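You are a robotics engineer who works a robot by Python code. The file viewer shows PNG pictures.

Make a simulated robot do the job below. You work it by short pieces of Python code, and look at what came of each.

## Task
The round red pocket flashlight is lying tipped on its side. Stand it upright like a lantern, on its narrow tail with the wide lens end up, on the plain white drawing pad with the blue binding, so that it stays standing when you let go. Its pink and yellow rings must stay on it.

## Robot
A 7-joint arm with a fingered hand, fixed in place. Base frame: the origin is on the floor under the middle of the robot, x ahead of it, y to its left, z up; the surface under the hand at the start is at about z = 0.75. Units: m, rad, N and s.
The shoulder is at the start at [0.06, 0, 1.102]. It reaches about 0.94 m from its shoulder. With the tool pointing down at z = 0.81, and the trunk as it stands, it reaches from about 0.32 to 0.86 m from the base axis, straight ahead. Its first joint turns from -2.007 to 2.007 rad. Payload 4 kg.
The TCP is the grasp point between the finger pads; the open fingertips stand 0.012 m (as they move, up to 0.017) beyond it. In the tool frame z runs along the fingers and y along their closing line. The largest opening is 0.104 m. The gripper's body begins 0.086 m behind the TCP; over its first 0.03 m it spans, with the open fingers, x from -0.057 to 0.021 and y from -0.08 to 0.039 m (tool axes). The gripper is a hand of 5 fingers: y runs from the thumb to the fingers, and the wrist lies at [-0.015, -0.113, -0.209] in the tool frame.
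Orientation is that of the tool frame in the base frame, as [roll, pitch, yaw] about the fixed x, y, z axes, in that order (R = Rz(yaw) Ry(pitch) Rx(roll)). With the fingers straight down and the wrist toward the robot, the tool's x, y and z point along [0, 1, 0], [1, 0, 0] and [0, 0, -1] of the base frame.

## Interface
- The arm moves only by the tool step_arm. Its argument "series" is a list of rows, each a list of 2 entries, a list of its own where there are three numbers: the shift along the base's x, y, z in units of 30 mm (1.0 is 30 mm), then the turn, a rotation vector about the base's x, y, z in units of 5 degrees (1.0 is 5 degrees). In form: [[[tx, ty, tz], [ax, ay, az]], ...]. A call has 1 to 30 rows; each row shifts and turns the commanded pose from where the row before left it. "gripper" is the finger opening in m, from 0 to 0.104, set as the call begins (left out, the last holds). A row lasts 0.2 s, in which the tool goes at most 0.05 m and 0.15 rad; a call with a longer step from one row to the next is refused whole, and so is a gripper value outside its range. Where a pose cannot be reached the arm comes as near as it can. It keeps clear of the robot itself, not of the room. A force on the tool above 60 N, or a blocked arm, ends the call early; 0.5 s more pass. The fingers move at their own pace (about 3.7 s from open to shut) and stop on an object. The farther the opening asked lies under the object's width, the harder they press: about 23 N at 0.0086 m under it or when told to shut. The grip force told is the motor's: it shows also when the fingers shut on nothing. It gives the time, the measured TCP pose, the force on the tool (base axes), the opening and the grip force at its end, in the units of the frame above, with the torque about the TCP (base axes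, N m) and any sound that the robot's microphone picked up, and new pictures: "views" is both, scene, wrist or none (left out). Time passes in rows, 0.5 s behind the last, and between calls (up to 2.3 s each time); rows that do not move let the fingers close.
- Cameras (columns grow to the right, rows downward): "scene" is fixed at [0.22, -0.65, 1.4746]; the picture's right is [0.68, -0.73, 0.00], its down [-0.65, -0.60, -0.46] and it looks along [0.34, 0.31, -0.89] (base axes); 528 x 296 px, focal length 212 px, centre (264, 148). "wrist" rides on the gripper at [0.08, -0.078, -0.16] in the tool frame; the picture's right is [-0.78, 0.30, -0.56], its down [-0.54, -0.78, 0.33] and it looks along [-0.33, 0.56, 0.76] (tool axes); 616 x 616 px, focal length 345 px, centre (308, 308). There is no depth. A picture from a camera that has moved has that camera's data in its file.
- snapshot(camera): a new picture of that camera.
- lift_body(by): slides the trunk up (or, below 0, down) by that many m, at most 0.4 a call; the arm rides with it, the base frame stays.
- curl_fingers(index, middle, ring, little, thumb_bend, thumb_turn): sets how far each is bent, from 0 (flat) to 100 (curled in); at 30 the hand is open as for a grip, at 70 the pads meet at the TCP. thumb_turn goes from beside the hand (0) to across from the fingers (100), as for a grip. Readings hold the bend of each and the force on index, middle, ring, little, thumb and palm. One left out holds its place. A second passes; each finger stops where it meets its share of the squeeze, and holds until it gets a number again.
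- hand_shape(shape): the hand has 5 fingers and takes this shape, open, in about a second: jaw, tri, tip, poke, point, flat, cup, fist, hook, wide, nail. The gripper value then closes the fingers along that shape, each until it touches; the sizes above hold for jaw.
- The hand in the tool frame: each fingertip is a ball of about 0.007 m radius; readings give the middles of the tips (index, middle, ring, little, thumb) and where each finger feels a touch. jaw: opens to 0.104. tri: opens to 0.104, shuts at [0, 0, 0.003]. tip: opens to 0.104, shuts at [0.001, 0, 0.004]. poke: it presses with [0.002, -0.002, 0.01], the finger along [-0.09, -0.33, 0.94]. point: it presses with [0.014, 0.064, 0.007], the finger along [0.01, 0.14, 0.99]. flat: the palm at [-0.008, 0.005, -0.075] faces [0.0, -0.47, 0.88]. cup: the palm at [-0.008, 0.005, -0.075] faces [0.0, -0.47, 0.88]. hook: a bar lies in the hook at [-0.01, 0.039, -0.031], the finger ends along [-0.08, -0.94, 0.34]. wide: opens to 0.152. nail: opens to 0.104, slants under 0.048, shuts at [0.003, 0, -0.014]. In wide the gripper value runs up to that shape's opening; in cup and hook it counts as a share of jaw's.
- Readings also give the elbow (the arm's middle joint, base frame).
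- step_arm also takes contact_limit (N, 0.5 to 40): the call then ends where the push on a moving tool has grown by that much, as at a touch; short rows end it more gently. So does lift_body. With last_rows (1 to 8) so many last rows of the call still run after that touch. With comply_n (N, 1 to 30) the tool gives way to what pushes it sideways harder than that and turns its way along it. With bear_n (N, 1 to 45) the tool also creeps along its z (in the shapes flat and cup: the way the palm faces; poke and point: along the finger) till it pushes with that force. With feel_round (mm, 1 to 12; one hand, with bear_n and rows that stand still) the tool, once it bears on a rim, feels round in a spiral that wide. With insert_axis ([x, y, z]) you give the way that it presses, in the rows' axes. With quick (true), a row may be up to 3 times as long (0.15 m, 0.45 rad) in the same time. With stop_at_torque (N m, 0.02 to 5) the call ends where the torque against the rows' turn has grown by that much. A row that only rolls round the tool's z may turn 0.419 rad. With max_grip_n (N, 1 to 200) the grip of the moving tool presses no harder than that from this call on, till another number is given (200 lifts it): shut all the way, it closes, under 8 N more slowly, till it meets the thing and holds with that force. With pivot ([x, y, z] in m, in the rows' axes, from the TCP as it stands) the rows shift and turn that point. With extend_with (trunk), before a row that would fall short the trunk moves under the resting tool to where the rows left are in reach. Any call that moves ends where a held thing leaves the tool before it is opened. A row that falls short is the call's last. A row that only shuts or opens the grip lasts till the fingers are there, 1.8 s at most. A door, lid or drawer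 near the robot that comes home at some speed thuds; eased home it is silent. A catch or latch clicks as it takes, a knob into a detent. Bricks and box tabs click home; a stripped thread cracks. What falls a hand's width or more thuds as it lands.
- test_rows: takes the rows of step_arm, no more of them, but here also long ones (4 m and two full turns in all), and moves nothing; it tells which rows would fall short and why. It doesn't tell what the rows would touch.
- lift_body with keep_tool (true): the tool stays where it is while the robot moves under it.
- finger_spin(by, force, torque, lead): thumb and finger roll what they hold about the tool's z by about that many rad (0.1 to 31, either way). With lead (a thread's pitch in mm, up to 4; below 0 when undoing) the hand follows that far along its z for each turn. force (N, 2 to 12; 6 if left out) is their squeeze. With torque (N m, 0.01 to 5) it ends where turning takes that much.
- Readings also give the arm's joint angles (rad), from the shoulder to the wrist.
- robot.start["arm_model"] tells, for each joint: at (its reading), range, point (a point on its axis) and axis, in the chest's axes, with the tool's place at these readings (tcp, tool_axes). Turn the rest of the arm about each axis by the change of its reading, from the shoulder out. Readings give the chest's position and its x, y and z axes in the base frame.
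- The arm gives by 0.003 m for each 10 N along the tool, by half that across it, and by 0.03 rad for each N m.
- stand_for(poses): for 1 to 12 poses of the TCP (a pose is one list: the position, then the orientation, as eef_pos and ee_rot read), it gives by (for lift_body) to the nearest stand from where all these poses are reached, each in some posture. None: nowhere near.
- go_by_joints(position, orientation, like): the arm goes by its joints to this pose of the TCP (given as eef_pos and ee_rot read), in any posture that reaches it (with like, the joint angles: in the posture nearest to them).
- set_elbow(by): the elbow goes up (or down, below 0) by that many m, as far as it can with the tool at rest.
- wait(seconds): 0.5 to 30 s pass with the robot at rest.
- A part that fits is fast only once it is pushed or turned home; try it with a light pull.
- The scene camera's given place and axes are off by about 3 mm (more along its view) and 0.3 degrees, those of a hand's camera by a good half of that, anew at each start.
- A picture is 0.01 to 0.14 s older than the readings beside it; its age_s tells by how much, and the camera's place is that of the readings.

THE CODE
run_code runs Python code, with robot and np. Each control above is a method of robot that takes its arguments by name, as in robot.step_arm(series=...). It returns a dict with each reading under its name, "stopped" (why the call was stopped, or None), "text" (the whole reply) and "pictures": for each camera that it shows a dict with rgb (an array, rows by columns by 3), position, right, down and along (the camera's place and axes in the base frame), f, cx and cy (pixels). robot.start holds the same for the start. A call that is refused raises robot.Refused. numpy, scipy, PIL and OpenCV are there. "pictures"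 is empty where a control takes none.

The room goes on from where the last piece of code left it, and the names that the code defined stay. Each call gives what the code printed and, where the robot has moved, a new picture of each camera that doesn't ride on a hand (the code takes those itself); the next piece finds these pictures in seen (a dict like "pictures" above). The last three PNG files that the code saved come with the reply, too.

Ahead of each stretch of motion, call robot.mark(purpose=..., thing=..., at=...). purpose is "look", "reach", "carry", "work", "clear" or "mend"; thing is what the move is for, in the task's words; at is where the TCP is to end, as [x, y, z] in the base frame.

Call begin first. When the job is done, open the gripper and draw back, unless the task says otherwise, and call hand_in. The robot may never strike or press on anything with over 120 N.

Request:
begin()

```text
The code runs in /workdir/runs/start0.
time: 0.0
eef_pos: [0.4208, -0.2659, 0.9565]
ee_rot: [-3.14, 0.001, 1.571]
contact_force: [-0.1, -0.1, 0.2]
moment: [0.01, 0.0, 0.0]
width: 0.1036
grip_force: 0.1
shape: jaw
bend: [30.0, 30.0, 30.0, 30.0, 30.0, 97.0]
finger forces: [0.0, 0.1, 0.0, 0.0, 0.0, 0.0]
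fingertips: [[0.0058, 0.0574, 0.0032], [-0.0104, 0.0593, 0.0036], [-0.0265, 0.059, 0.0001], [-0.0436, 0.0575, -0.0195], [-0.0003, -0.0593, 0.0022]]
joint angles: [0.67, 0.407, -0.211, 1.998, -1.977, -0.606, 1.344]
elbow: [0.1658, -0.0893, 1.4216]
trunk travel left (down, up): [-0.682, 0.308]
chest position: [0.0017, -0.0003, 1.1023]
chest axes: [[1.0, 0.0002, -0.0009], [-0.0002, 1.0, 0.0003], [0.0009, -0.0003, 1.0]]
at 0 s; pictures: scene
```

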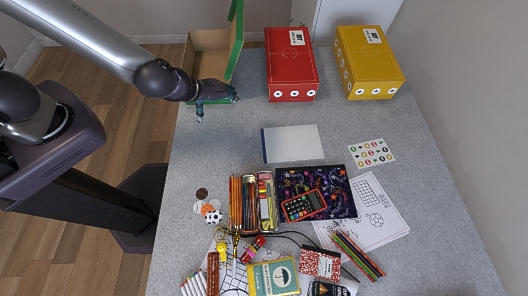

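```python
from PIL import Image
import json
print({k:v for k,v in robot.start.items() if k not in ('pictures','text')})
s=robot.snapshot(camera='scene'); w=robot.snapshot(camera='wrist')
S=s['pictures']['scene']; W=w['pictures']['wrist']
for P in (S,W): print({k:v for k,v in P.items() if k!='rgb'})
Image.fromarray(S['rgb']).resize((1584,888),Image.LANCZOS).save('s.png')
Image.fromarray(S['rgb']).crop((200,205,320,295)).resize((1200,900),Image.BICUBIC).save('sz.png')
Image.fromarray(W['rgb']).save('w.png')
```

```text
{'stopped': None, 'time': 0.0, 'eef_pos': [0.4208, -0.2659, 0.9565], 'ee_rot': [-3.14, 0.001, 1.571], 'contact_force': [-0.1, -0.1, 0.2], 'moment': [0.01, 0.0, 0.0], 'width': 0.1036, 'grip_force': 0.1, 'shape': 'jaw', 'bend': [30.0, 30.0, 30.0, 30.0, 30.0, 97.0], 'finger forces': [0.0, 0.1, 0.0, 0.0, 0.0, 0.0], 'fingertips': [[0.0058, 0.0574, 0.0032], [-0.0104, 0.0593, 0.0036], [-0.0265, 0.059, 0.0001], [-0.0436, 0.0575, -0.0195], [-0.0003, -0.0593, 0.0022]], 'joint angles': [0.67, 0.407, -0.211, 1.998, -1.977, -0.606, 1.344], 'elbow': [0.1658, -0.0893, 1.4216], 'trunk travel left (down, up)': [-0.682, 0.308], 'chest position': [0.0017, -0.0003, 1.1023], 'chest axes': [[1.0, 0.0002, -0.0009], [-0.0002, 1.0, 0.0003], [0.0009, -0.0003, 1.0]], 'arm_model': {'at': [0.67021, 0.40736, -0.21118, 1.99875, -1.97833, -0.60563, 1.34425], 'range': [[-1.95477, 1.95477], [-0.31416, 2.70526], [-2.56563, 2.56563], [0.03491, 2.6529], [-2.86234, 2.86234], [-2.00713, 2.00713], [-3.00197, 3.00197]], 'point': [[0.0591, 0.0003, -0.0998], [0.059, 0.0003, 0.0002], [0.0915, -0.0255, 0.0966], [0.1674, -0.0858, 0.3216], [0.2114, -0.1479, 0.2395], [0.3051, -0.28, 0.0651], [0.3472, -0.28, 0.0092]], 'axis': [[0.0009, -0.0003, -1.0], [0.6212, 0.7836, 0.0004], [0.3096, -0.2459, 0.9185], [0.7583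, 0.6467, -0.0825], [0.3934, -0.5549, -0.733], [-0.7778, 0.2242, -0.5872], [0.6025, -0.0001, -0.7981]], 'slides': [False, False, False, False, False, False, False], 'tcp': [0.4187, -0.265, -0.144], 'tool_axes': [[-0.0003, 1.0, -0.0003], [1.0, 0.0003, 0.0009], [0.0009, -0.0003, -1.0]]}}
{'position': array([ 0.22  , -0.65  ,  1.4746]), 'right': array([ 0.6797, -0.7335,  0.    ]), 'down': array([-0.6503, -0.6026, -0.4626]), 'along': array([ 0.3393,  0.3144, -0.8866]), 'f': 211.6, 'cx': 264.0, 'cy': 148.0, 'age_s': 0.042}
{'position': array([ 0.3433, -0.1873,  1.1179]), 'right': array([ 0.2986, -0.7754,  0.5565]), 'down': array([-0.7769, -0.5361, -0.3302]), 'along': array([ 0.5544, -0.3338, -0.7624]), 'f': 344.9, 'cx': 308.0, 'cy': 308.0, 'age_s': 0.037}
at 0 s; pictures: s.png, sz.png, w.png
```

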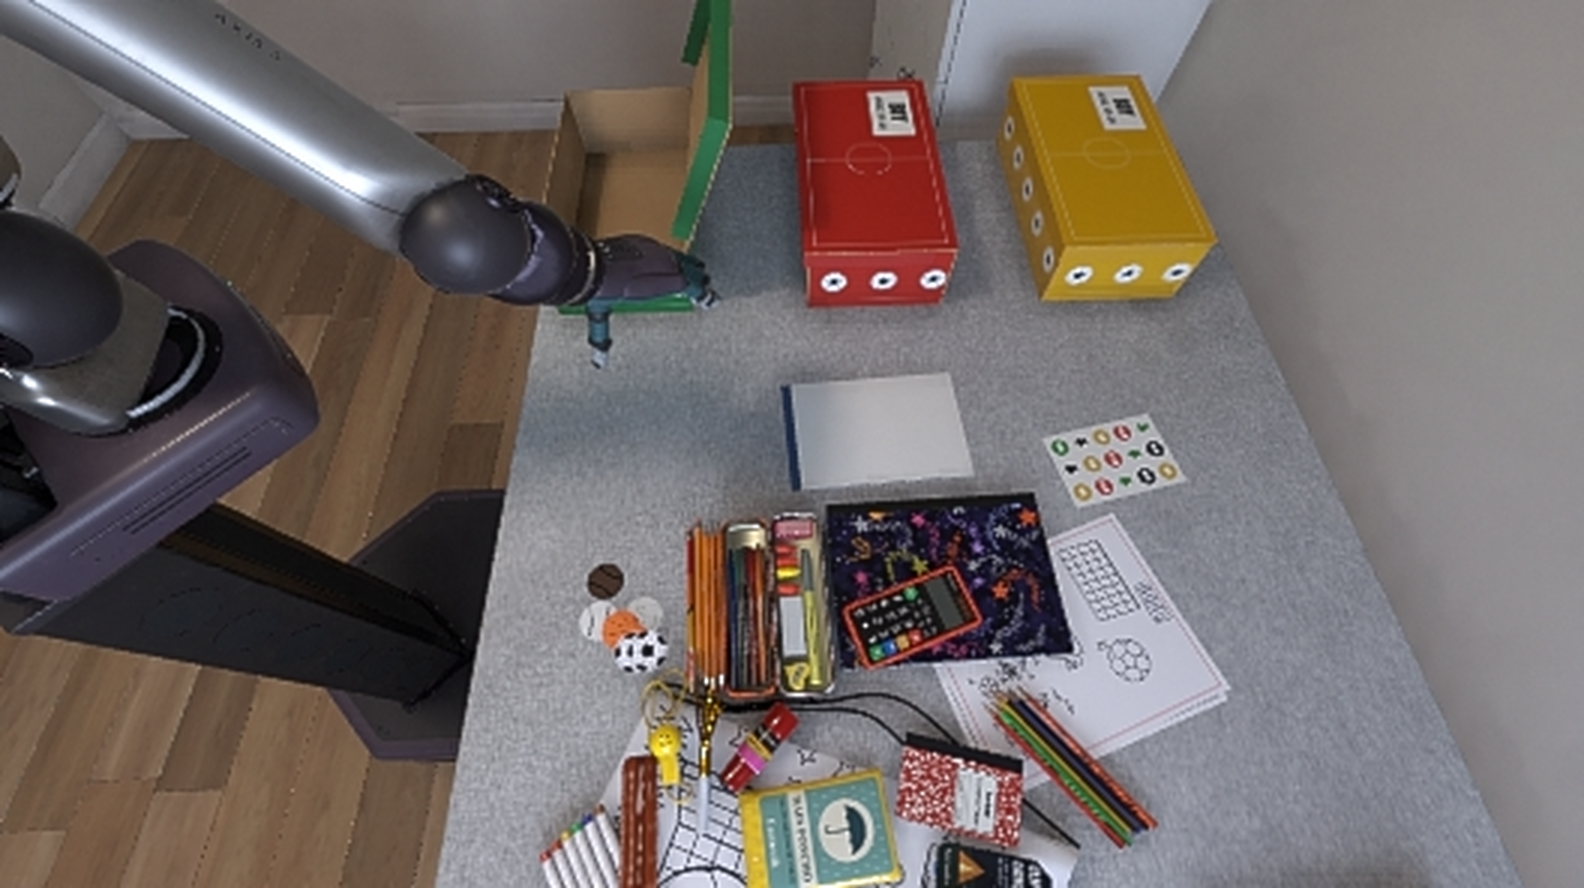

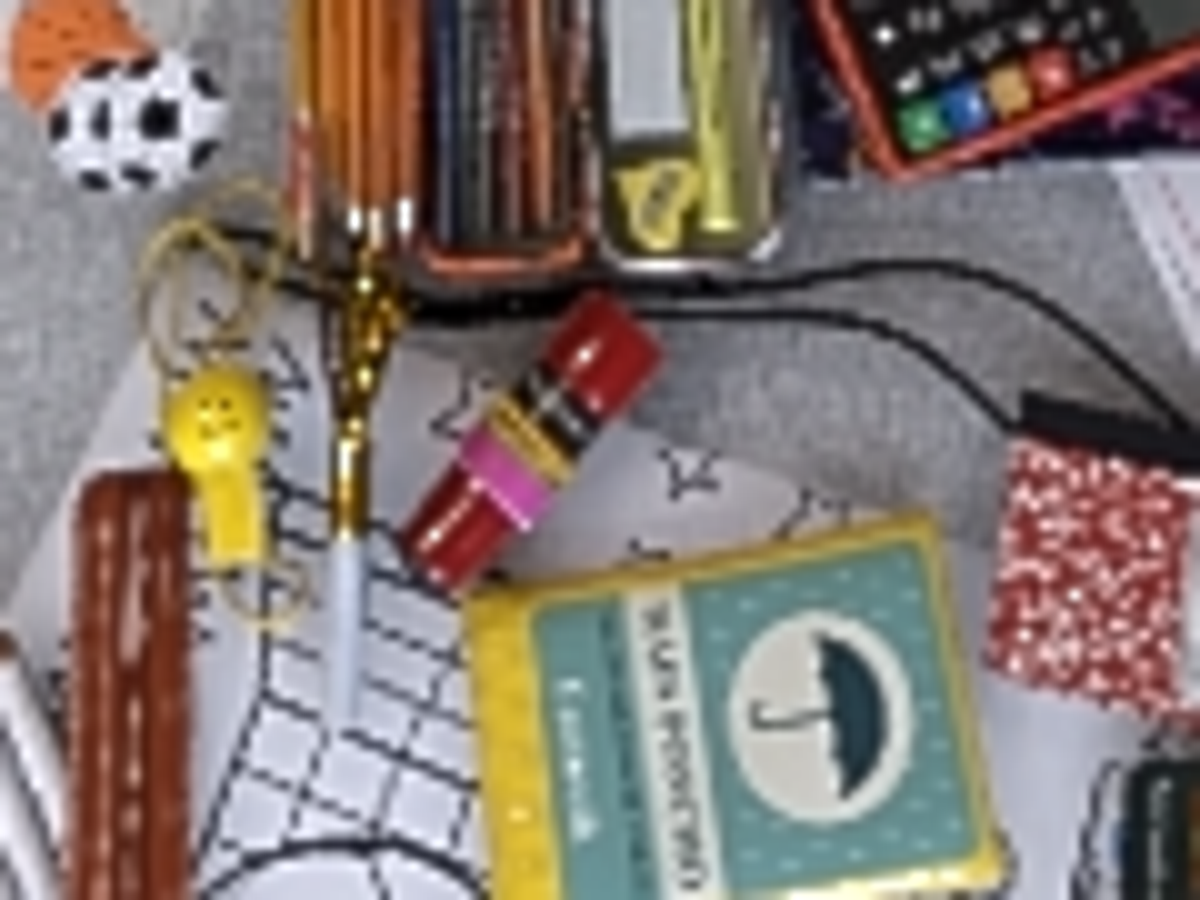

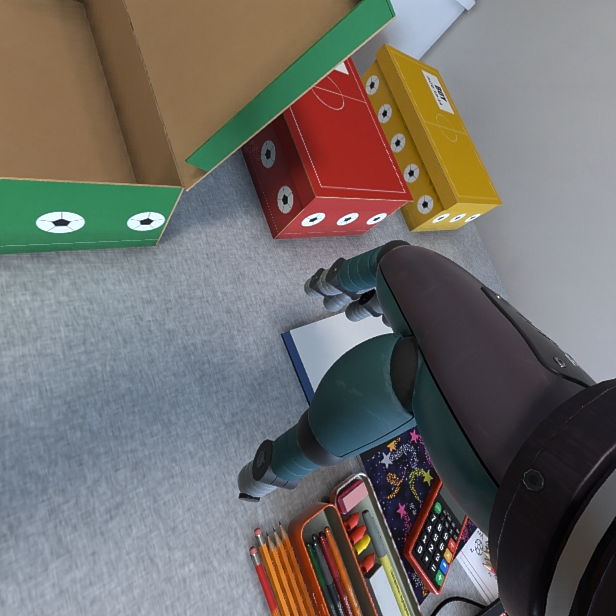

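```python
def ray(P,u,v):
    d=np.array(P['along'])+np.array(P['right'])*(u-P['cx'])/P['f']+np.array(P['down'])*(v-P['cy'])/P['f']
    return np.array(P['position']),d/np.linalg.norm(d)
def onz(P,u,v,z):
    o,d=ray(P,u,v); return o+d*(z-o[2])/d[2]
def proj(P,p):
    q=np.array(p)-P['position']; a=q@P['along']
    return np.stack([P['cx']+P['f']*(q@P['right'])/a,P['cy']+P['f']*(q@P['down'])/a],-1)
def tri(*obs):
    A=np.zeros((3,3));b=np.zeros(3)
    for P,u,v in obs:
        o,d=ray(P,u,v);M=np.eye(3)-np.outer(d,d);A+=M;b+=M@o
    p=np.linalg.solve(A,b)
    return p,[np.round(proj(P,p)-[u,v],1) for P,u,v in obs]
np.set_printoptions(precision=4,suppress=True)
S0=S;W0=W
print('pad corner',tri((S,781/3,386/3),(W,281,333)))
print('redbox corner',tri((S,808/3,305/3),(W,274,239)))
print('green corner',tri((S,694/3,311/3),(W,157,246)))
print('yellow corner',tri((S,1043/3,300/3),(W,410,231)))
print('calc corner',tri((S,865/3,668/3),(W,438,595)))
for n,(u,v) in dict(a=(781,386),b=(948,373),c=(974,475),d=(793,490)).items(): print(n,onz(S,u/3,v/3,.757))
for n,(u,v) in dict(head=(630,320),tail=(430,572),h1=(595,288),h2=(667,352),t1=(400,545),t2=(460,597),pink=(505,480),yel=(535,440),sw=(555,405),ponA=(465,595),ponB=(935,515),pen=(345,540),pen2=(340,720),tin=(590,270)).items(): print(n,onz(S,200+u/10,205+v/10,.765))
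Image.fromarray(S['rgb']).crop((230,225,280,275)).resize((1000,1000),Image.LANCZOS).save('sz.png')
```

```text
pad corner (array([ 0.5506, -0.3239,  0.7545]), [array([ 0.1, -0.1]), array([-0.1,  0.4])])
redbox corner (array([ 0.6744, -0.2594,  0.7554]), [array([-0.2,  0.5]), array([ 0.6, -1.5])])
green corner (array([ 0.5556, -0.1489,  0.7604]), [array([ 0. , -0.1]), array([-0.1,  0.3])])
yellow corner (array([ 0.9214, -0.5007,  0.7477]), [array([-0.1,  0.2]), array([ 0.2, -0.5])])
calc corner (array([ 0.3492, -0.6386,  0.7689]), [array([ 0.6, -0.6]), array([-0.7,  2.6])])
a [ 0.5489 -0.3252  0.757 ]
b [ 0.7177 -0.4768  0.757 ]
c [ 0.6165 -0.5911  0.757 ]
d [ 0.4487 -0.4398  0.757 ]
head [ 0.2611 -0.6077  0.765 ]
tail [ 0.1706 -0.6113  0.765 ]
h1 [ 0.2604 -0.5934  0.765 ]
h2 [ 0.2621 -0.6223  0.765 ]
t1 [ 0.1695 -0.5997  0.765 ]
t2 [ 0.172  -0.6224  0.765 ]
pink [ 0.203  -0.6105  0.765 ]
yel [ 0.2169 -0.6095  0.765 ]
sw [ 0.228  -0.6073  0.765 ]
ponA [ 0.1734 -0.6231  0.765 ]
ponB [ 0.2835 -0.7112  0.765 ]
pen [ 0.1593 -0.5868  0.765 ]
pen2 [ 0.1268 -0.619   0.765 ]
tin [ 0.2632 -0.5887  0.765 ]
at 0 s; pictures: sz.png
```

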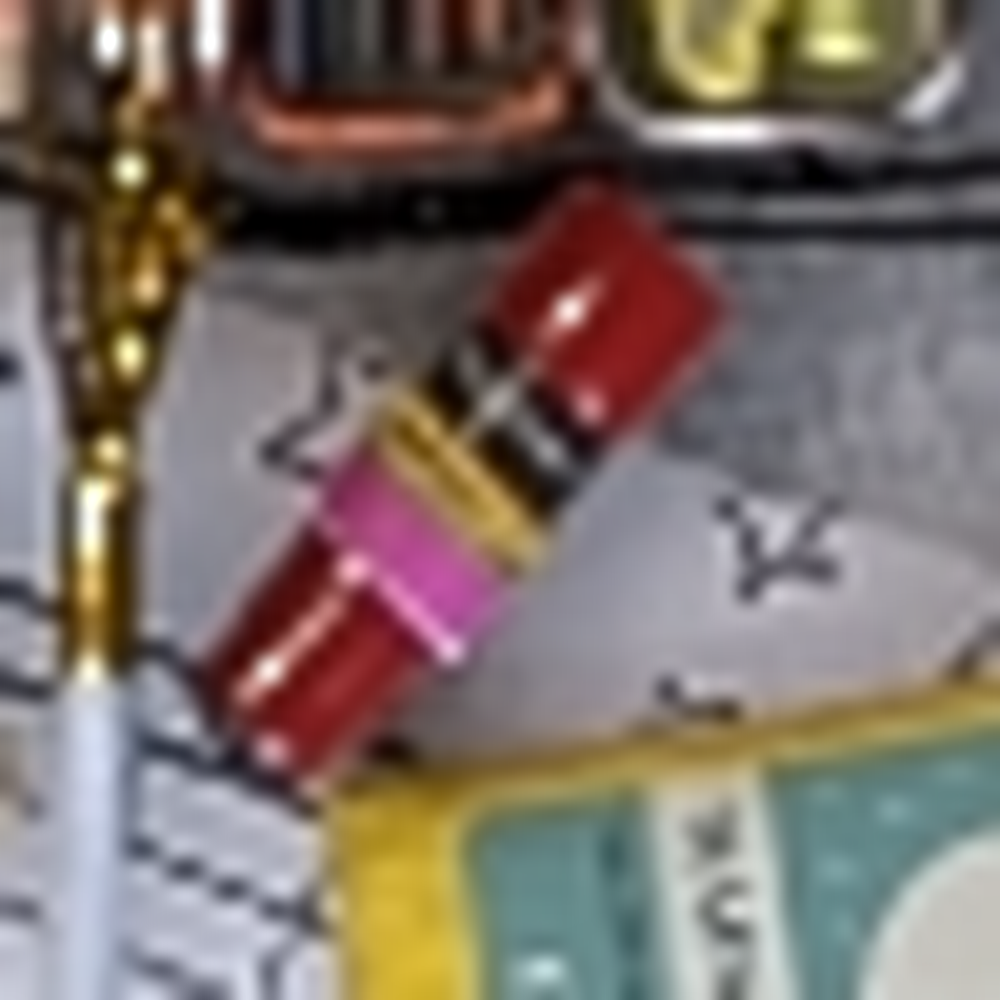

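```python
from scipy.spatial.transform import Rotation as Ro
def Rof(r): return Ro.from_euler('xyz',r['ee_rot']).as_matrix()
def eul(R): return Ro.from_matrix(R).as_euler('xyz')
def Rz(d): return Ro.from_euler('z',d,degrees=True).as_matrix()
def Ry(d): return Ro.from_euler('y',d,degrees=True).as_matrix()
def Rx(d): return Ro.from_euler('x',d,degrees=True).as_matrix()
Rdown=np.diag([1.,-1,-1])
def rows_from(poses,p0,R0):
    rows=[]
    for p,R in poses:
        rows.append([list(map(float,(p-p0)/.03)),list(map(float,Ro.from_matrix(R@R0.T).as_rotvec(degrees=True)/5))]);p0,R0=p,R
    return rows
def ease(n): 
    t=np.arange(1,n+1)/n; return t*t*(3-2*t)
def line(p0,R0,p1,R1,n):
    rv=Ro.from_matrix(R1@R0.T).as_rotvec()
    return [(p0+(p1-p0)*s,Ro.from_rotvec(rv*s).as_matrix()@R0) for s in ease(n)]
cp=np.array(robot.start['eef_pos']);cR=Rof(robot.start)
Rg=Rz(2)@Ry(30)@Rdown
print(Rg)
pg=np.array([.212,-.610,.772]); ppre=pg-.11*Rg[:,2]
rows=rows_from(line(cp,cR,ppre,Rg,18),cp,cR)
Rp=Ry(-60)@Rdown
more=rows_from([(pg,Rg),(pg+[0,0,.1],Rg),(np.array([.58,-.46,.86]),Rp),(np.array([.58,-.46,.795]),Rp)],ppre,Rg)
print(robot.test_rows(series=rows+more)['text'])
```

```text
[[ 0.8655  0.0349 -0.4997]
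 [ 0.0302 -0.9994 -0.0174]
 [-0.5     0.     -0.866 ]]
every row is in reach
fingertips at the last pose, as now bent (base frame): [[0.584, -0.518, 0.8], [0.577, -0.519, 0.784], [0.565, -0.519, 0.772], [0.541, -0.517, 0.768], [0.58, -0.401, 0.795]]
at 0 s; pictures: scene
```

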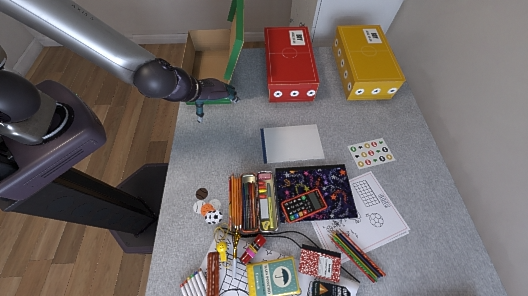

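```python
robot.mark(purpose='reach',thing='red pocket flashlight',at=list(map(float,pg)))
r=robot.step_arm(series=rows,gripper=0.06,views='both')
cp,cR=ppre.copy(),Rg.copy()
print(r['text'])
W1=r['pictures']['wrist'];S1=r['pictures']['scene']
Image.fromarray(W1['rgb']).resize((1232,1232),Image.LANCZOS).save('w.png')
c=proj(W1,[.215,-.61,.765]);print(c)
def crop(P,c,h,name,k=None):
    x0,y0=int(c[0]-h),int(c[1]-h);k=k or int(1100//(2*h))
    Image.fromarray(P['rgb']).crop((x0,y0,x0+2*h,y0+2*h)).resize((2*h*k,2*h*k),Image.LANCZOS).save(name);print(name,x0,y0,k)
crop(W1,c,110,'wz.png')
```

```text
time: 5.0
eef_pos: [0.2662, -0.6068, 0.8667]
ee_rot: [-3.14, 0.523, 0.04]
contact_force: [0.2, 0.4, -0.5]
moment: [0.0, -0.02, -0.02]
width: 0.0598
grip_force: 0.0
shape: jaw
bend: [47.0, 47.0, 47.0, 47.0, 48.0, 100.0]
finger forces: [0.0, 0.0, 0.1, 0.1, 0.0, 0.0]
fingertips: [[0.0068, 0.0372, 0.0037], [-0.0115, 0.0364, 0.0036], [-0.0269, 0.0378, -0.0002], [-0.0429, 0.0388, -0.0128], [0.0001, -0.0373, 0.0027]]
joint angles: [0.419, 1.737, -1.672, 1.234, -1.812, -0.908, 2.995]
elbow: [0.3761, -0.1408, 1.0437]
joints allow a turn about the tool's z of: [0.0, -1.92]
trunk travel left (down, up): [-0.682, 0.308]
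chest position: [0.0017, -0.0001, 1.1017]
chest axes: [[1.0, 0.0, -0.0015], [0.0, 1.0, 0.0009], [0.0015, -0.0009, 1.0]]
[215.6228 395.4361]
wz.png 105 285 5
at 5 s; pictures: scene, w.png, wz.png
```

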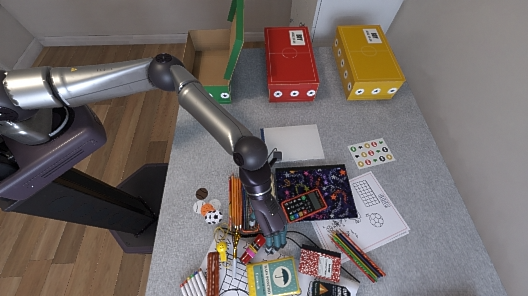

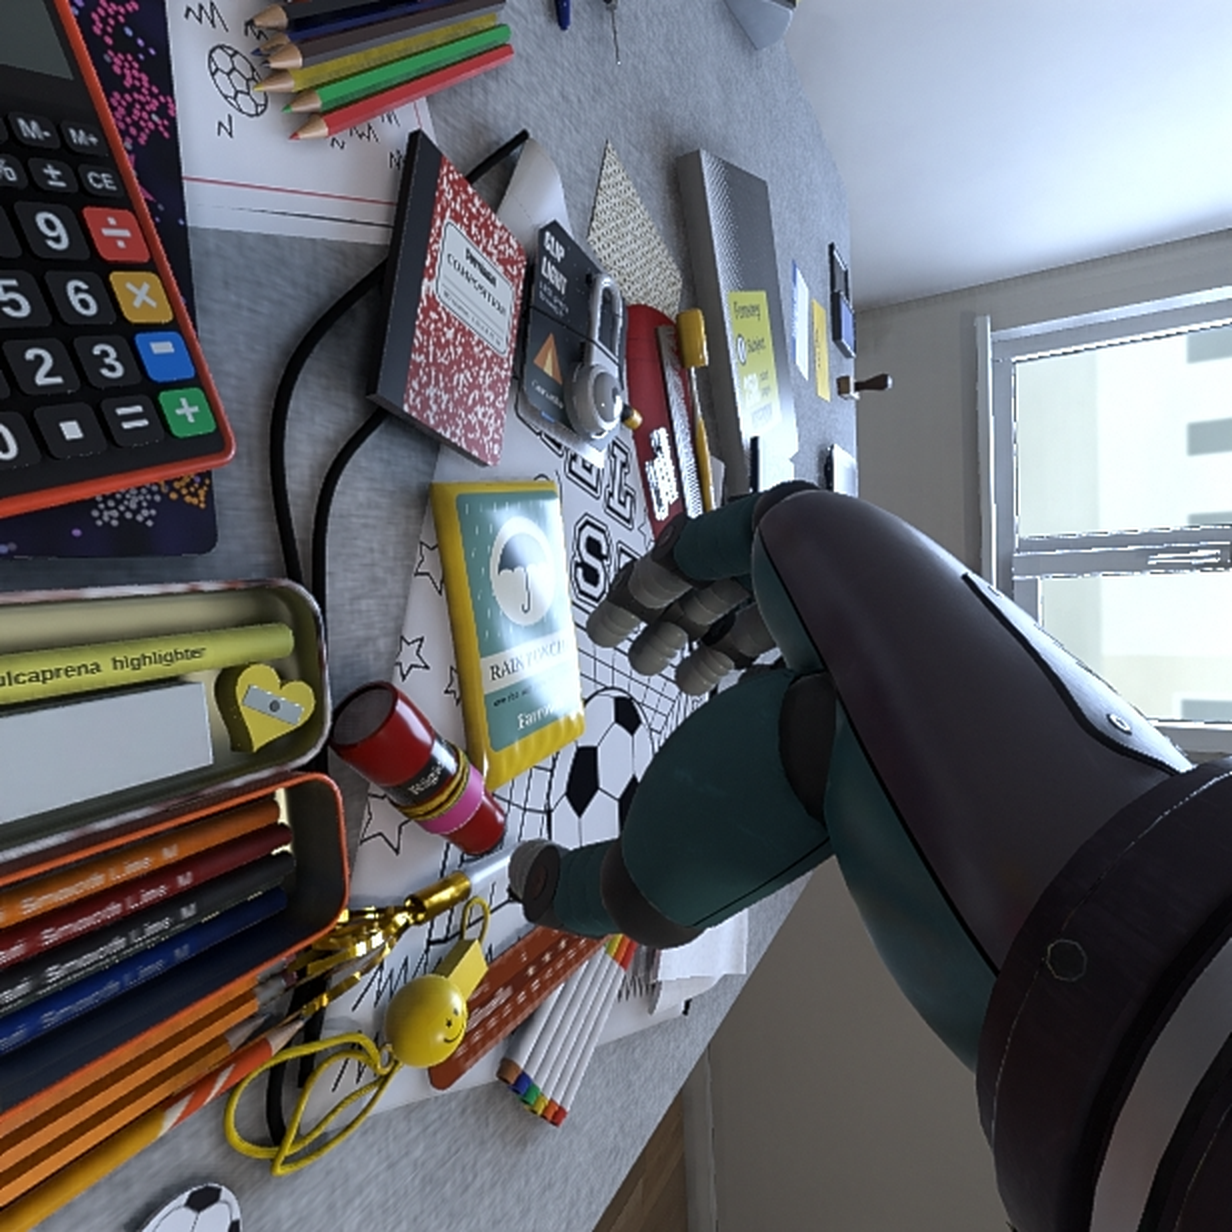

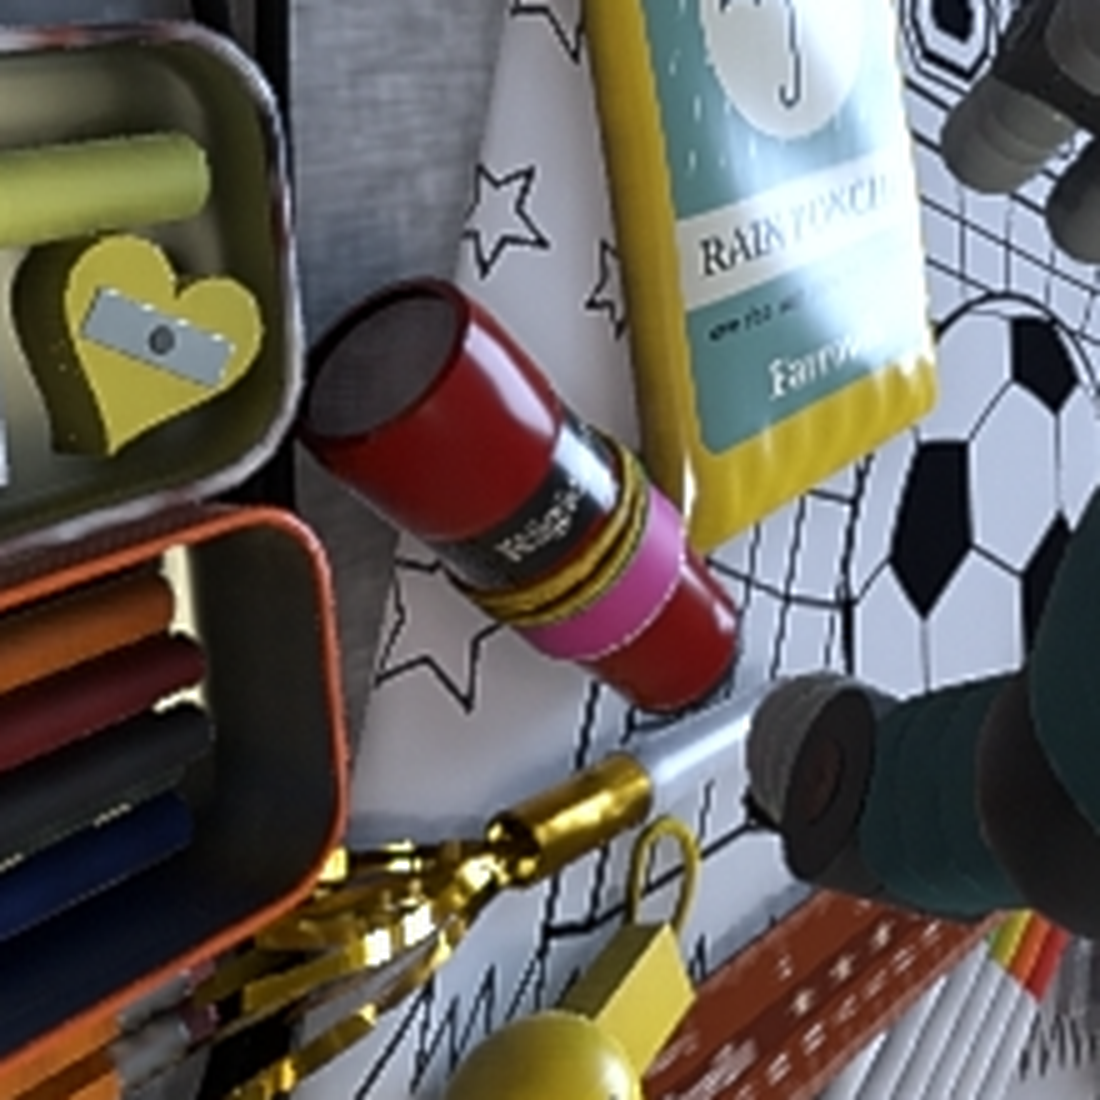

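```python
crop(W1,(210,385),55,'wz.png')
print({k:v for k,v in W1.items() if k!='rgb'})
# star on the paper
print('star',tri((S0,200+68.8,205+47.5),(W1,105+505/5,285+215/5)))
print('star2',tri((S0,230+265/20,225+465/20),(W1,105+378/5,285+683/5)))
print('calc+',tri((S0,200+92.5,205+12.5),(W1,187/2,410/2)))
print('calc-',tri((S0,200+96.5,205+10.5),(W1,165/2,357/2)))
print('poncho teal corner',tri((S0,200+53.2,205+60.8),(W1,105+705/5,285+455/5)))
print('poncho teal corner2',tri((S0,200+92.5,205+53.8),(W1,457/2,495/2)))
print('smiley',tri((S0,200+21.8,205+42),(W1,426/2,1021/2)))
acc=np.mean([robot.snapshot(camera='scene')['pictures']['scene']['rgb'].astype(float) for i in range(4)],0)
S1a=dict(S1);S1a['rgb']=acc.astype(np.uint8)
crop(S1a,(255,245),35,'sz.png')
```

```text
wz.png 155 330 10
{'position': array([ 0.4121, -0.5254,  0.9669]), 'right': array([-0.3818, -0.3118,  0.87  ]), 'down': array([-0.6585,  0.7523, -0.0194]), 'along': array([-0.6485, -0.5803, -0.4926]), 'f': 344.9, 'cx': 308.0, 'cy': 308.0, 'age_s': 0.013}
star (array([ 0.2436, -0.6522,  0.7486]), [array([0.9, 0.1]), array([-0.2,  3.5])])
star2 (array([ 0.1976, -0.5855,  0.7261]), [array([1.2, 0.5]), array([-0.9,  5.1])])
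calc+ (array([ 0.3693, -0.6395,  0.7719]), [array([ 0.8, -0.2]), array([0.9, 5.2])])
calc- (array([ 0.3823, -0.6448,  0.7736]), [array([ 0.7, -0.2]), array([1.1, 4.9])])
poncho teal corner (array([ 0.1855, -0.6422,  0.7599]), [array([0.9, 0.3]), array([-0.3,  3.1])])
poncho teal corner2 (array([ 0.2785, -0.7144,  0.7618]), [array([ 0.6, -0.1]), array([0. , 2.3])])
smiley (array([ 0.1557, -0.5373,  0.7628]), [array([0.7, 0.5]), array([-0.7,  3.9])])
sz.png 220 210 15
at 5 s; pictures: wz.png, sz.png
```

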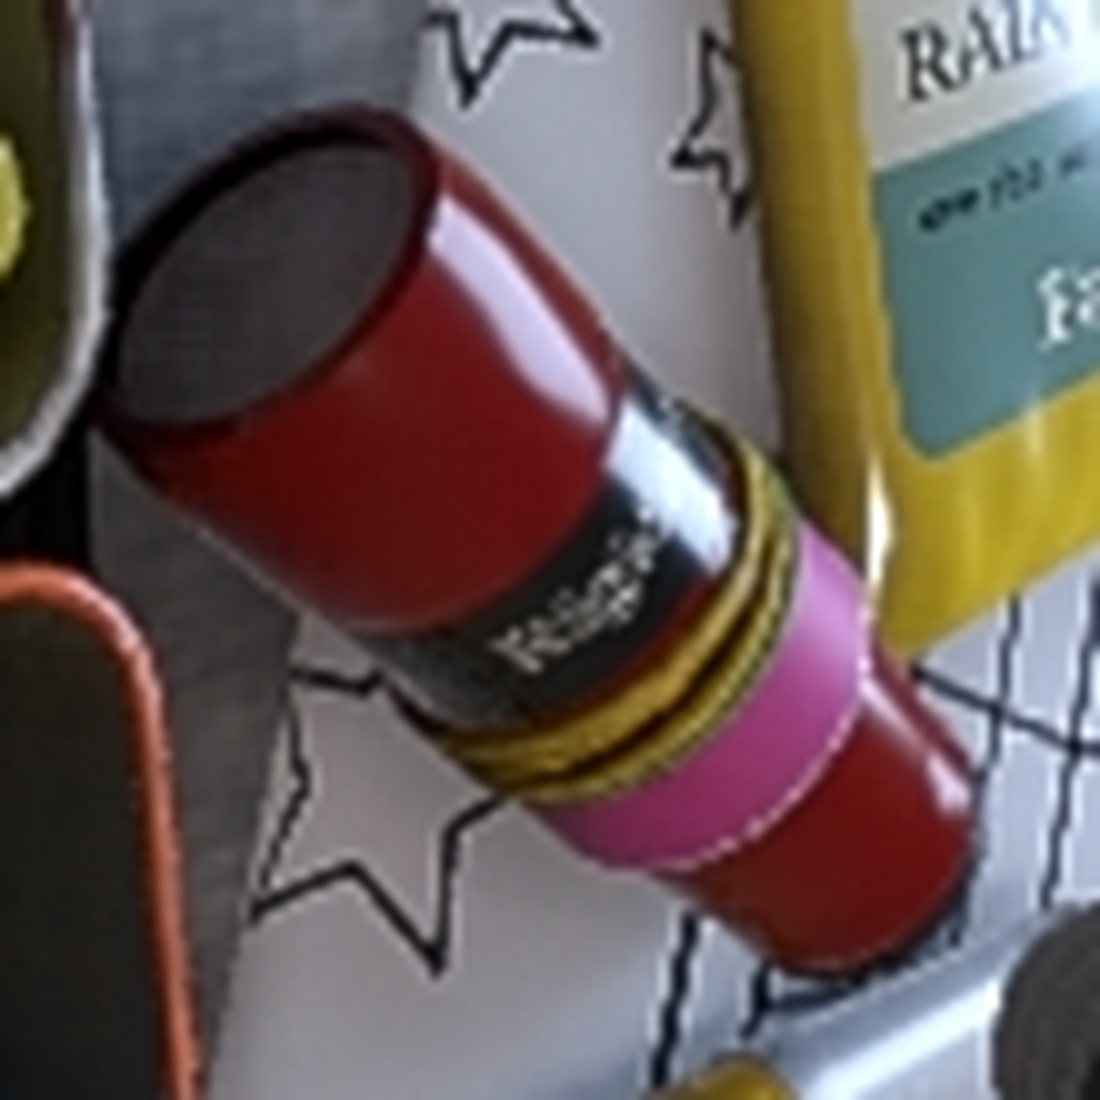

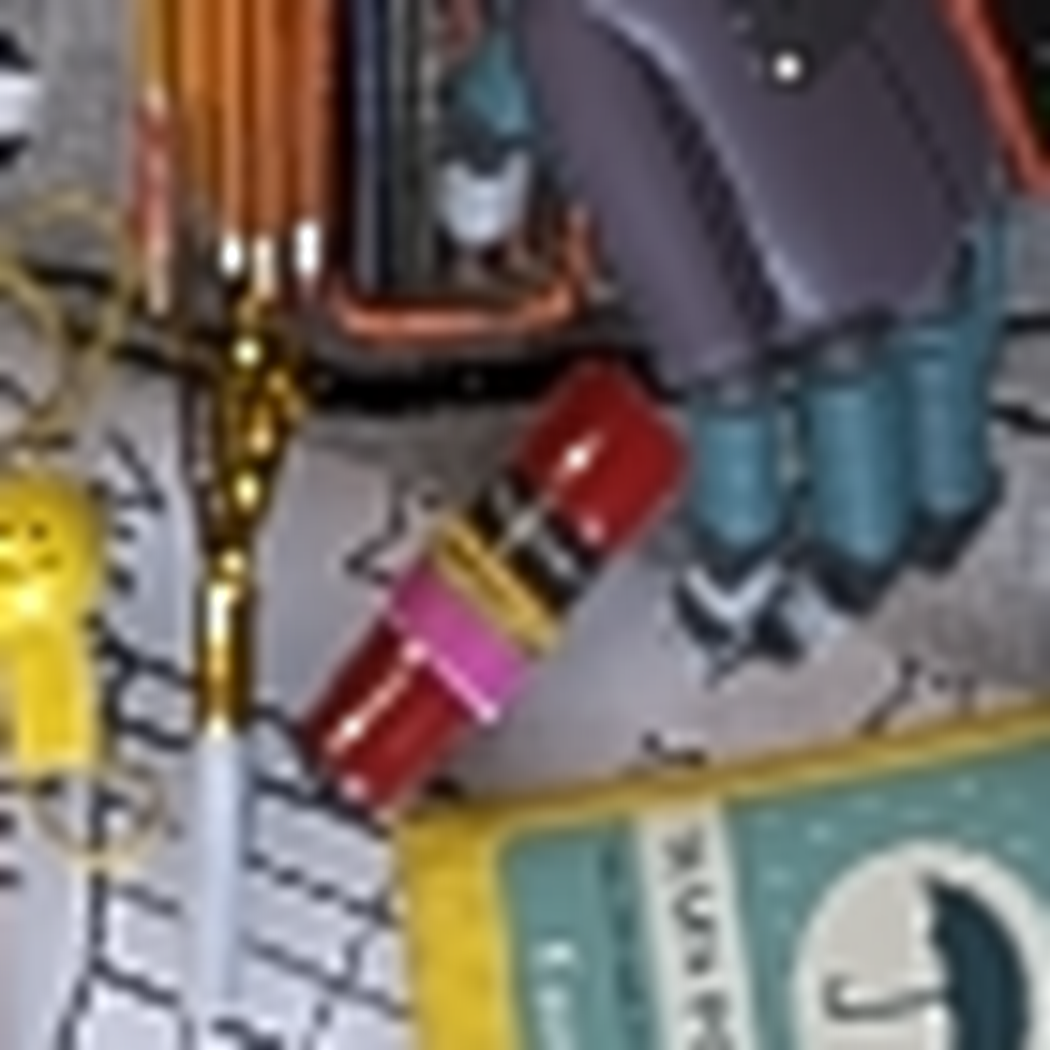

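```python
import cv2
from scipy.optimize import least_squares
def top(P,z,x0=.13,x1=.33,y0=-.71,y1=-.51,res=.00025):
    xs=np.arange(x0,x1,res);ys=np.arange(y1,y0,-res)
    X,Y=np.meshgrid(xs,ys);uv=proj(P,np.stack([X,Y,np.full_like(X,z)],-1))-.5
    im=cv2.remap(np.ascontiguousarray(P['rgb']),uv[...,0].astype('f4'),uv[...,1].astype('f4'),cv2.INTER_CUBIC)
    for x in np.arange(np.ceil(x0*50)/50,x1,.02):
        for y in np.arange(np.ceil(y0*50)/50,y1,.02):
            cv2.circle(im,(int((x-x0)/res),int((y1-y)/res)),2,(0,255,0),-1)
        cv2.putText(im,'%.2f'%x,(int((x-x0)/res)-15,12),0,.4,(0,255,255))
    for y in np.arange(np.ceil(y0*50)/50,y1,.02): cv2.putText(im,'%.2f'%y,(0,int((y1-y)/res)),0,.4,(0,255,255))
    return im
Image.fromarray(np.hstack([top(S0,.751),top(W1,.751)])).save('t.png')
# outline fit
def Z(l): return np.array(l)/10+[155,330]
circ={'lens':Z([(100,400),(110,290),(170,205),(250,135),(340,102),(410,118),(440,165),(420,250),(360,335),(280,405),(200,440),(140,440)]),
'blk_top':Z([(352,632),(420,628),(500,585),(570,520),(612,450),(625,385)]),
'pink_bot':Z([(620,867),(680,868),(760,828),(830,745),(866,670),(870,610)]),
'tail':Z([(800,970),(850,970),(910,935),(960,860),(976,800)])}
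def circle(c,a,r,n=720):
    u=np.cross(a,[0,0,1.]) if abs(a[2])<.9 else np.cross(a,[1.,0,0]);u/=np.linalg.norm(u);v=np.cross(a,u);t=np.linspace(0,2*np.pi,n)
    return c+r*(np.outer(np.cos(t),u)+np.outer(np.sin(t),v))
def cdist(P,c,a,r,pts):
    uv=proj(P,circle(c,a,r,120)).astype('f8');out=[]
    A=uv[:-1];B=uv[1:];d=B-A
    for p in pts:
        t=np.clip(((p-A)*d).sum(1)/(d*d).sum(1),0,1);e=p-(A+d*t[:,None]);n=np.linalg.norm(e,axis=1);i=n.argmin()
        out.append(n[i]*np.sign(d[i,0]*e[i,1]-d[i,1]*e[i,0]))
    return np.array(out)
def ax(yaw,pit): return np.array([np.cos(yaw)*np.cos(pit),np.sin(yaw)*np.cos(pit),np.sin(pit)])
def res(q):
    c=q[:3];a=ax(q[3],q[4])
    o=[cdist(W1,c,a,q[5],circ['lens']),cdist(W1,c-a*q[6],a,q[7],circ['blk_top']),cdist(W1,c-a*q[8],a,q[9],circ['pink_bot']),cdist(W1,c-a*q[10],a,q[11],circ['tail'])]
    o.append([((c-a*q[8])[2]-q[9]-.751)/.0005,(q[3]-.04)/.04,q[4]/.06])
    return np.concatenate(o)
f=least_squares(res,[.262,-.61,.767,.03,0,.015,.03,.014,.063,.016,.09,.012],x_scale=.01)
q=f.x;print(q,np.abs(f.fun).max());a=ax(q[3],q[4]);print('tail',q[:3]-a*q[10])
im=cv2.resize(W1['rgb'],None,fx=4,fy=4,interpolation=cv2.INTER_CUBIC)
def draw(im,P,pts,k,col=(0,255,0)): cv2.polylines(im,[np.round(proj(P,pts)*k).astype(np.int32)],False,col,1)
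for s_,r_ in ((0,q[5]),(q[6],q[7]),(q[8],q[9]),(q[10],q[11])): draw(im,W1,circle(q[:3]-a*s_,a,r_),4)
Rm=Rof(r);pm=np.array(r['eef_pos'])
for t in r['fingertips']:
    p=pm+Rm@t;d=p-W1['position'];draw(im,W1,circle(p,d/np.linalg.norm(d),.007),4,(255,255,0))
Image.fromarray(im[1050:1950,600:1600]).save('o.png')
```

```text
[ 0.2654 -0.6131  0.768  -0.0131  0.0254  0.0142  0.0242  0.015   0.0609
  0.0154  0.087   0.0117] 1.3265607322718533
tail [ 0.1784 -0.612   0.7657]
at 5 s; pictures: t.png, o.png
```

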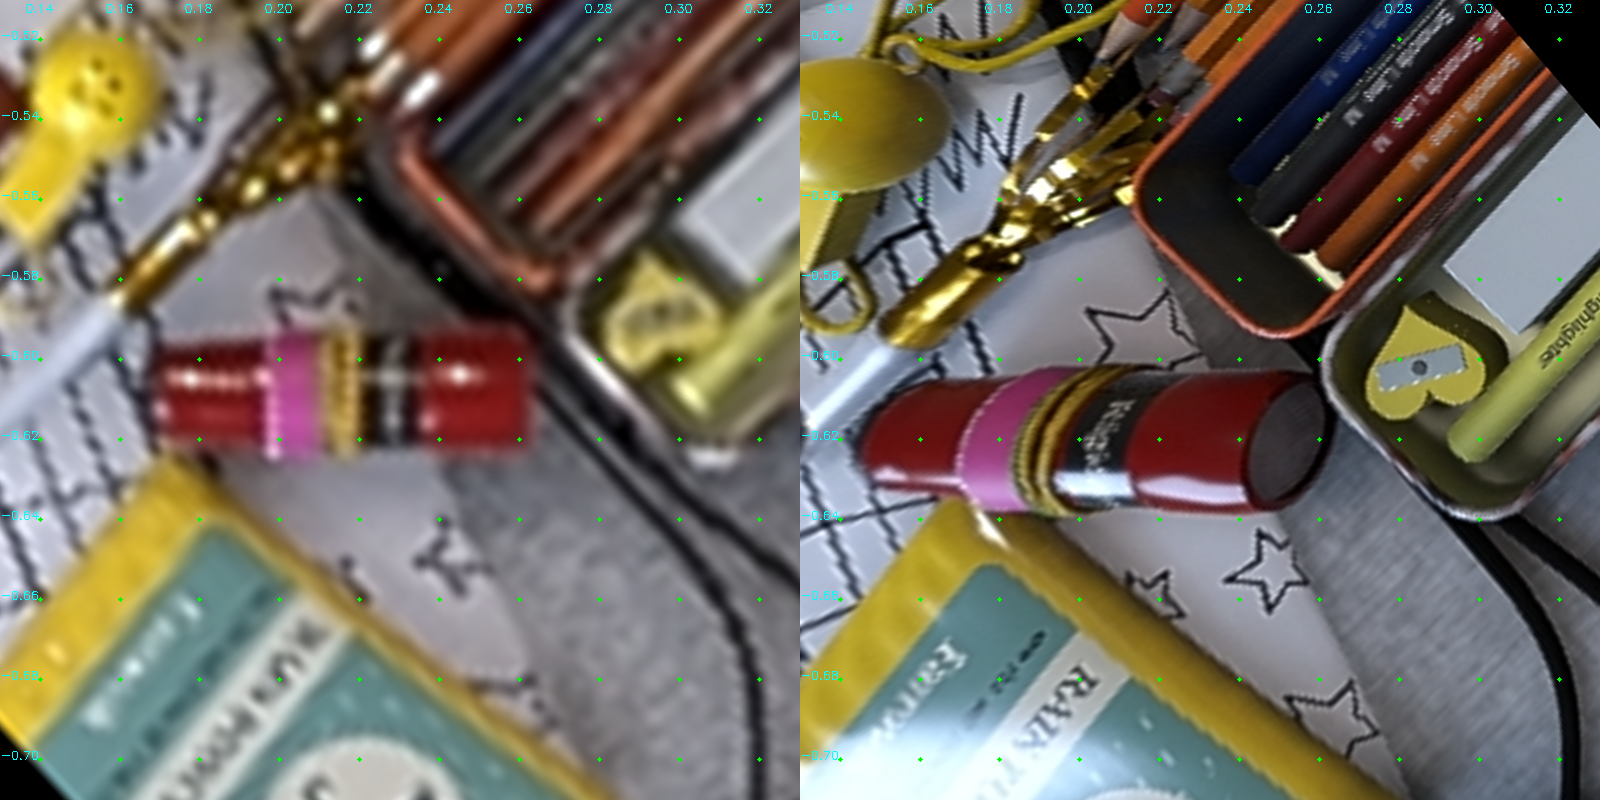

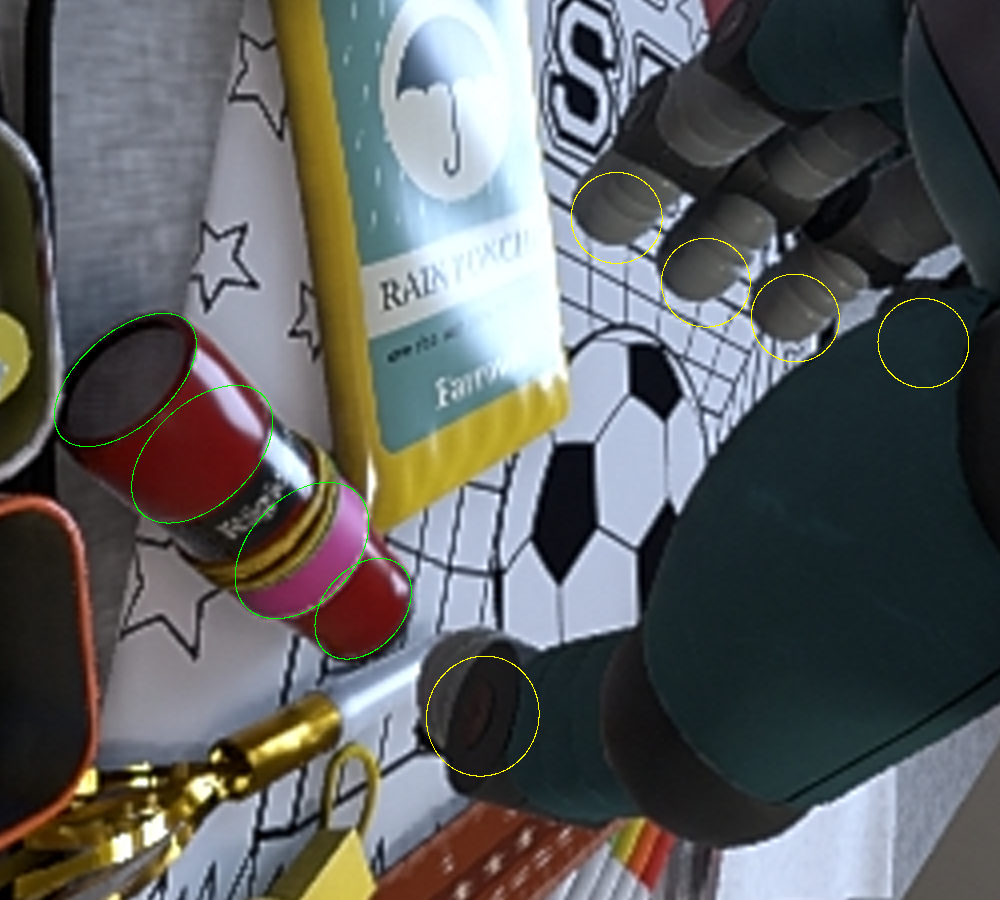

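```python
AM=robot.start['arm_model'];rng=np.array(AM['range'])
def fk(j,chest=np.array([.0017,0,1.102])):
    R=np.eye(3);t=np.zeros(3);pts=[]
    for i in range(7):
        p=np.array(AM['point'][i]);a_=np.array(AM['axis'][i]);a_=a_/np.linalg.norm(a_);pts.append(R@p+t+chest)
        Ri=Ro.from_rotvec(a_*(j[i]-AM['at'][i])).as_matrix();t=t+R@(p-Ri@p);R=R@Ri
    return R@AM['tcp']+t+chest,R@np.array(AM['tool_axes']).T,pts
print(fk(r['joint angles']))
def ik(p,R,j0):
    j0=np.clip(j0,rng[:,0]+1e-3,rng[:,1]-1e-3)
    def e(j):
        a_,b_,_=fk(j);return np.r_[(a_-p)*100,Ro.from_matrix(b_@R.T).as_rotvec()*30,(j-j0)*.1]
    o=least_squares(e,j0,bounds=(rng[:,0],rng[:,1]));return o.x,np.abs(o.fun[:6]).max()
print('lid corner',tri((S0,728/3,122/3),(W0,394,14)),'box top corner',tri((S0,690/3,252/3),(W0,185,188)),onz(S0,557/3,315/3,.75))
for al in (25,30):
  for hd in (0,-20):
    j=np.array(r['joint angles']);Rg_=Rz(1)@Ry(al)@Rdown;pg_=np.array([.22,-.613,.769]);Rp_=Rz(hd)@Ry(al-90)@Rdown
    way=line(cp,cR,pg_,Rg_,3)+line(pg_,Rg_,pg_+[0,0,.08],Rg_,1)+line(pg_+[0,0,.08],Rg_,np.array([.58,-.46,.83]),Rp_,8)
    print(al,hd)
    for i,(p,R) in enumerate(way):
        j,e=ik(p,R,j);pts=fk(j)[2]
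        if i in (2,3,6,8,11): print(np.round(j,2),round(e,3),pts[3],pts[5])
```

```text
(array([ 0.2649, -0.6064,  0.8699]), array([[ 0.866 ,  0.041 , -0.4983],
       [ 0.0349, -0.9992, -0.0215],
       [-0.4988,  0.0012, -0.8667]]), [array([0.0608, 0.0003, 1.0022]), array([0.0607, 0.0003, 1.1022]), array([ 0.1553, -0.0418,  1.0849]), array([ 0.376 , -0.1402,  1.0446]), array([ 0.3681, -0.2518,  1.0491]), array([ 0.3515, -0.489 ,  1.0585]), array([ 0.3253, -0.5323,  1.0101])])
lid corner (array([ 0.6096, -0.2005,  1.0493]), [array([0.2, 0.8]), array([ 1.1, -5.1])]) box top corner (array([ 0.568 , -0.1463,  0.8588]), [array([-0.2,  1. ]), array([ 1.2, -4.1])]) [ 0.421  -0.0024  0.75  ]
25 0
[ 0.49  1.84 -1.53  1.25 -1.64 -0.73  2.94] 0.0 [ 0.3587 -0.1573  1.0083] [ 0.2929 -0.4982  0.9649]
[ 0.47  1.72 -1.59  1.32 -1.68 -0.83  2.86] 0.0 [ 0.3692 -0.1568  1.0513] [ 0.2929 -0.4982  1.0449]
[ 0.34  1.57 -1.41  1.49 -1.31 -0.81  2.77] 0.0 [ 0.3908 -0.1159  1.1045] [ 0.3049 -0.4508  1.0505]
[ 0.21  1.55 -1.24  1.59 -0.65 -0.85  2.63] 0.0 [ 0.4029 -0.0727  1.1088] [ 0.329  -0.3952  0.9949]
[ 0.11  1.67 -1.09  1.49  0.01 -0.87  2.51] 0.0 [ 0.4069 -0.0379  1.0682] [ 0.3841 -0.3466  0.9049]
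25 -20
[ 0.49  1.84 -1.53  1.25 -1.64 -0.73  2.94] 0.0 [ 0.3587 -0.1573  1.0083] [ 0.2929 -0.4982  0.9649]
[ 0.47  1.72 -1.59  1.32 -1.68 -0.83  2.86] 0.0 [ 0.3692 -0.1568  1.0513] [ 0.2929 -0.4982  1.0449]
[ 0.28  1.61 -1.44  1.51 -1.34 -0.75  2.93] 0.0 [ 0.3964 -0.0978  1.0893] [ 0.3185 -0.4358  1.0431]
[ 0.06  1.66 -1.32  1.63 -0.69 -0.62  2.97] 0.0 [ 0.4088 -0.0195  1.0718] [ 0.3626 -0.3559  0.9872]
[-0.14  1.88 -1.31  1.5   0.04 -0.39  3.  ] 0.0 [0.3912 0.0483 0.9975] [ 0.4348 -0.2864  0.9049]
30 0
[ 0.48  1.98 -1.72  1.22 -1.57 -0.86  3.  ] 0.149 [ 0.3446 -0.1493  0.9625] [ 0.3078 -0.4973  0.9584]
[ 0.48  1.86 -1.77  1.28 -1.61 -0.95  2.91] 0.0 [ 0.3587 -0.1533  1.0017] [ 0.3096 -0.4979  1.0376]
[ 0.32  1.73 -1.61  1.45 -1.28 -0.95  2.89] 0.0 [ 0.389  -0.107   1.0458] [ 0.3231 -0.4506  1.0521]
[ 0.16  1.69 -1.42  1.57 -0.73 -0.91  2.84] 0.0 [ 0.4037 -0.0545  1.0596] [ 0.3434 -0.3951  1.0061]
[ 0.04  1.79 -1.27  1.5  -0.08 -0.83  2.76] 0.0 [ 0.4021 -0.0129  1.0266] [ 0.3914 -0.3465  0.9216]
30 -20
[ 0.48  1.98 -1.72  1.22 -1.57 -0.86  3.  ] 0.149 [ 0.3446 -0.1493  0.9625] [ 0.3078 -0.4973  0.9584]
[ 0.48  1.86 -1.77  1.28 -1.61 -0.95  2.91] 0.0 [ 0.3587 -0.1533  1.0017] [ 0.3096 -0.4979  1.0376]
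[ 0.29  1.53 -1.36  1.47 -1.57 -0.65  3.  ] 0.163 [ 0.3956 -0.1     1.117 ] [ 0.3343 -0.4368  1.0444]
[ 0.08  1.56 -1.26  1.59 -0.89 -0.54  2.99] 0.0 [ 0.4096 -0.0271  1.1059] [ 0.3767 -0.3586  0.9985]
[-0.12  1.78 -1.26  1.5  -0.13 -0.37  3.  ] 0.0 [0.4005 0.0415 1.0294] [ 0.4416 -0.2889  0.9216]
at 5 s; pictures: none, as the robot has not moved
```

```python
Rg=Rz(0.5)@Ry(25)@Rdown;pg=np.array([.2205,-.6125,.7685])
robot.mark(purpose='reach',thing='red pocket flashlight',at=list(map(float,pg)))
r=robot.hand_shape(shape='tri');print(r['bend'],r['fingertips'],r['width'],r['eef_pos'],r['ee_rot'])
def go(poses,**k):
    global cp,cR,r
    r=robot.step_arm(series=rows_from(poses,cp,cR),**k);cp,cR=poses[-1][0].copy(),poses[-1][1].copy()
    print(r['text']);print('err',np.array(r['eef_pos'])-cp,Ro.from_matrix(Rof(r)@cR.T).as_rotvec(degrees=True));return r
p1=pg+np.array([.008,0,.036])
go(line(cp,cR,p1,Rg,10),gripper=.048,views='both')
W2=r['pictures']['wrist']
Image.fromarray(W2['rgb']).resize((1232,1232),Image.LANCZOS).save('w.png')
crop(W2,proj(W2,[.225,-.613,.767]),68,'wz.png')
im=cv2.resize(W2['rgb'],None,fx=4,fy=4,interpolation=cv2.INTER_CUBIC)
for s_,r_ in ((0,q[5]),(q[6],q[7]),(q[8],q[9]),(q[10],q[11])): draw(im,W2,circle(q[:3]-a*s_,a,r_),4)
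Image.fromarray(im[1050:1950,600:1600]).save('o.png')
```

```text
[30.0, 31.0, 92.0, 93.0, 34.0, 98.0] [[0.0086, 0.0582, 0.0028], [-0.0093, 0.0577, 0.0037], [-0.0254, -0.0078, -0.05], [-0.0365, -0.0101, -0.0563], [0.0007, -0.0588, 0.0014]] 0.0987 [0.2663, -0.6067, 0.8668] [-3.14, 0.523, 0.04]
time: 8.3
eef_pos: [0.2276, -0.6123, 0.8061]
ee_rot: [3.142, 0.443, 0.01]
contact_force: [-0.6, 1.0, -0.8]
moment: [0.0, 0.01, -0.02]
width: 0.0469
grip_force: 0.0
shape: tri
bend: [52.0, 52.0, 95.0, 96.0, 52.0, 100.0]
finger forces: [0.0, 0.0, 0.0, 0.1, 0.0, 0.0]
fingertips: [[0.0082, 0.0304, 0.0043], [-0.0081, 0.0299, 0.0045], [-0.0252, -0.0067, -0.0542], [-0.0356, -0.0081, -0.0618], [0.0008, -0.0314, 0.0034]]
joint angles: [0.468, 1.785, -1.559, 1.281, -1.679, -0.784, 2.934]
elbow: [0.3647, -0.154, 1.0259]
joints allow a turn about the tool's z of: [0.0, -1.92]
trunk travel left (down, up): [-0.682, 0.308]
chest position: [0.0016, -0.0003, 1.1017]
chest axes: [[1.0, 0.0, -0.0013], [0.0, 1.0, 0.001], [0.0013, -0.001, 1.0]]
err [-0.0009  0.0002  0.0016] [0.0175 0.3822 0.063 ]
wz.png 183 303 8
at 8 s; pictures: scene, w.png, wz.png, o.png
```

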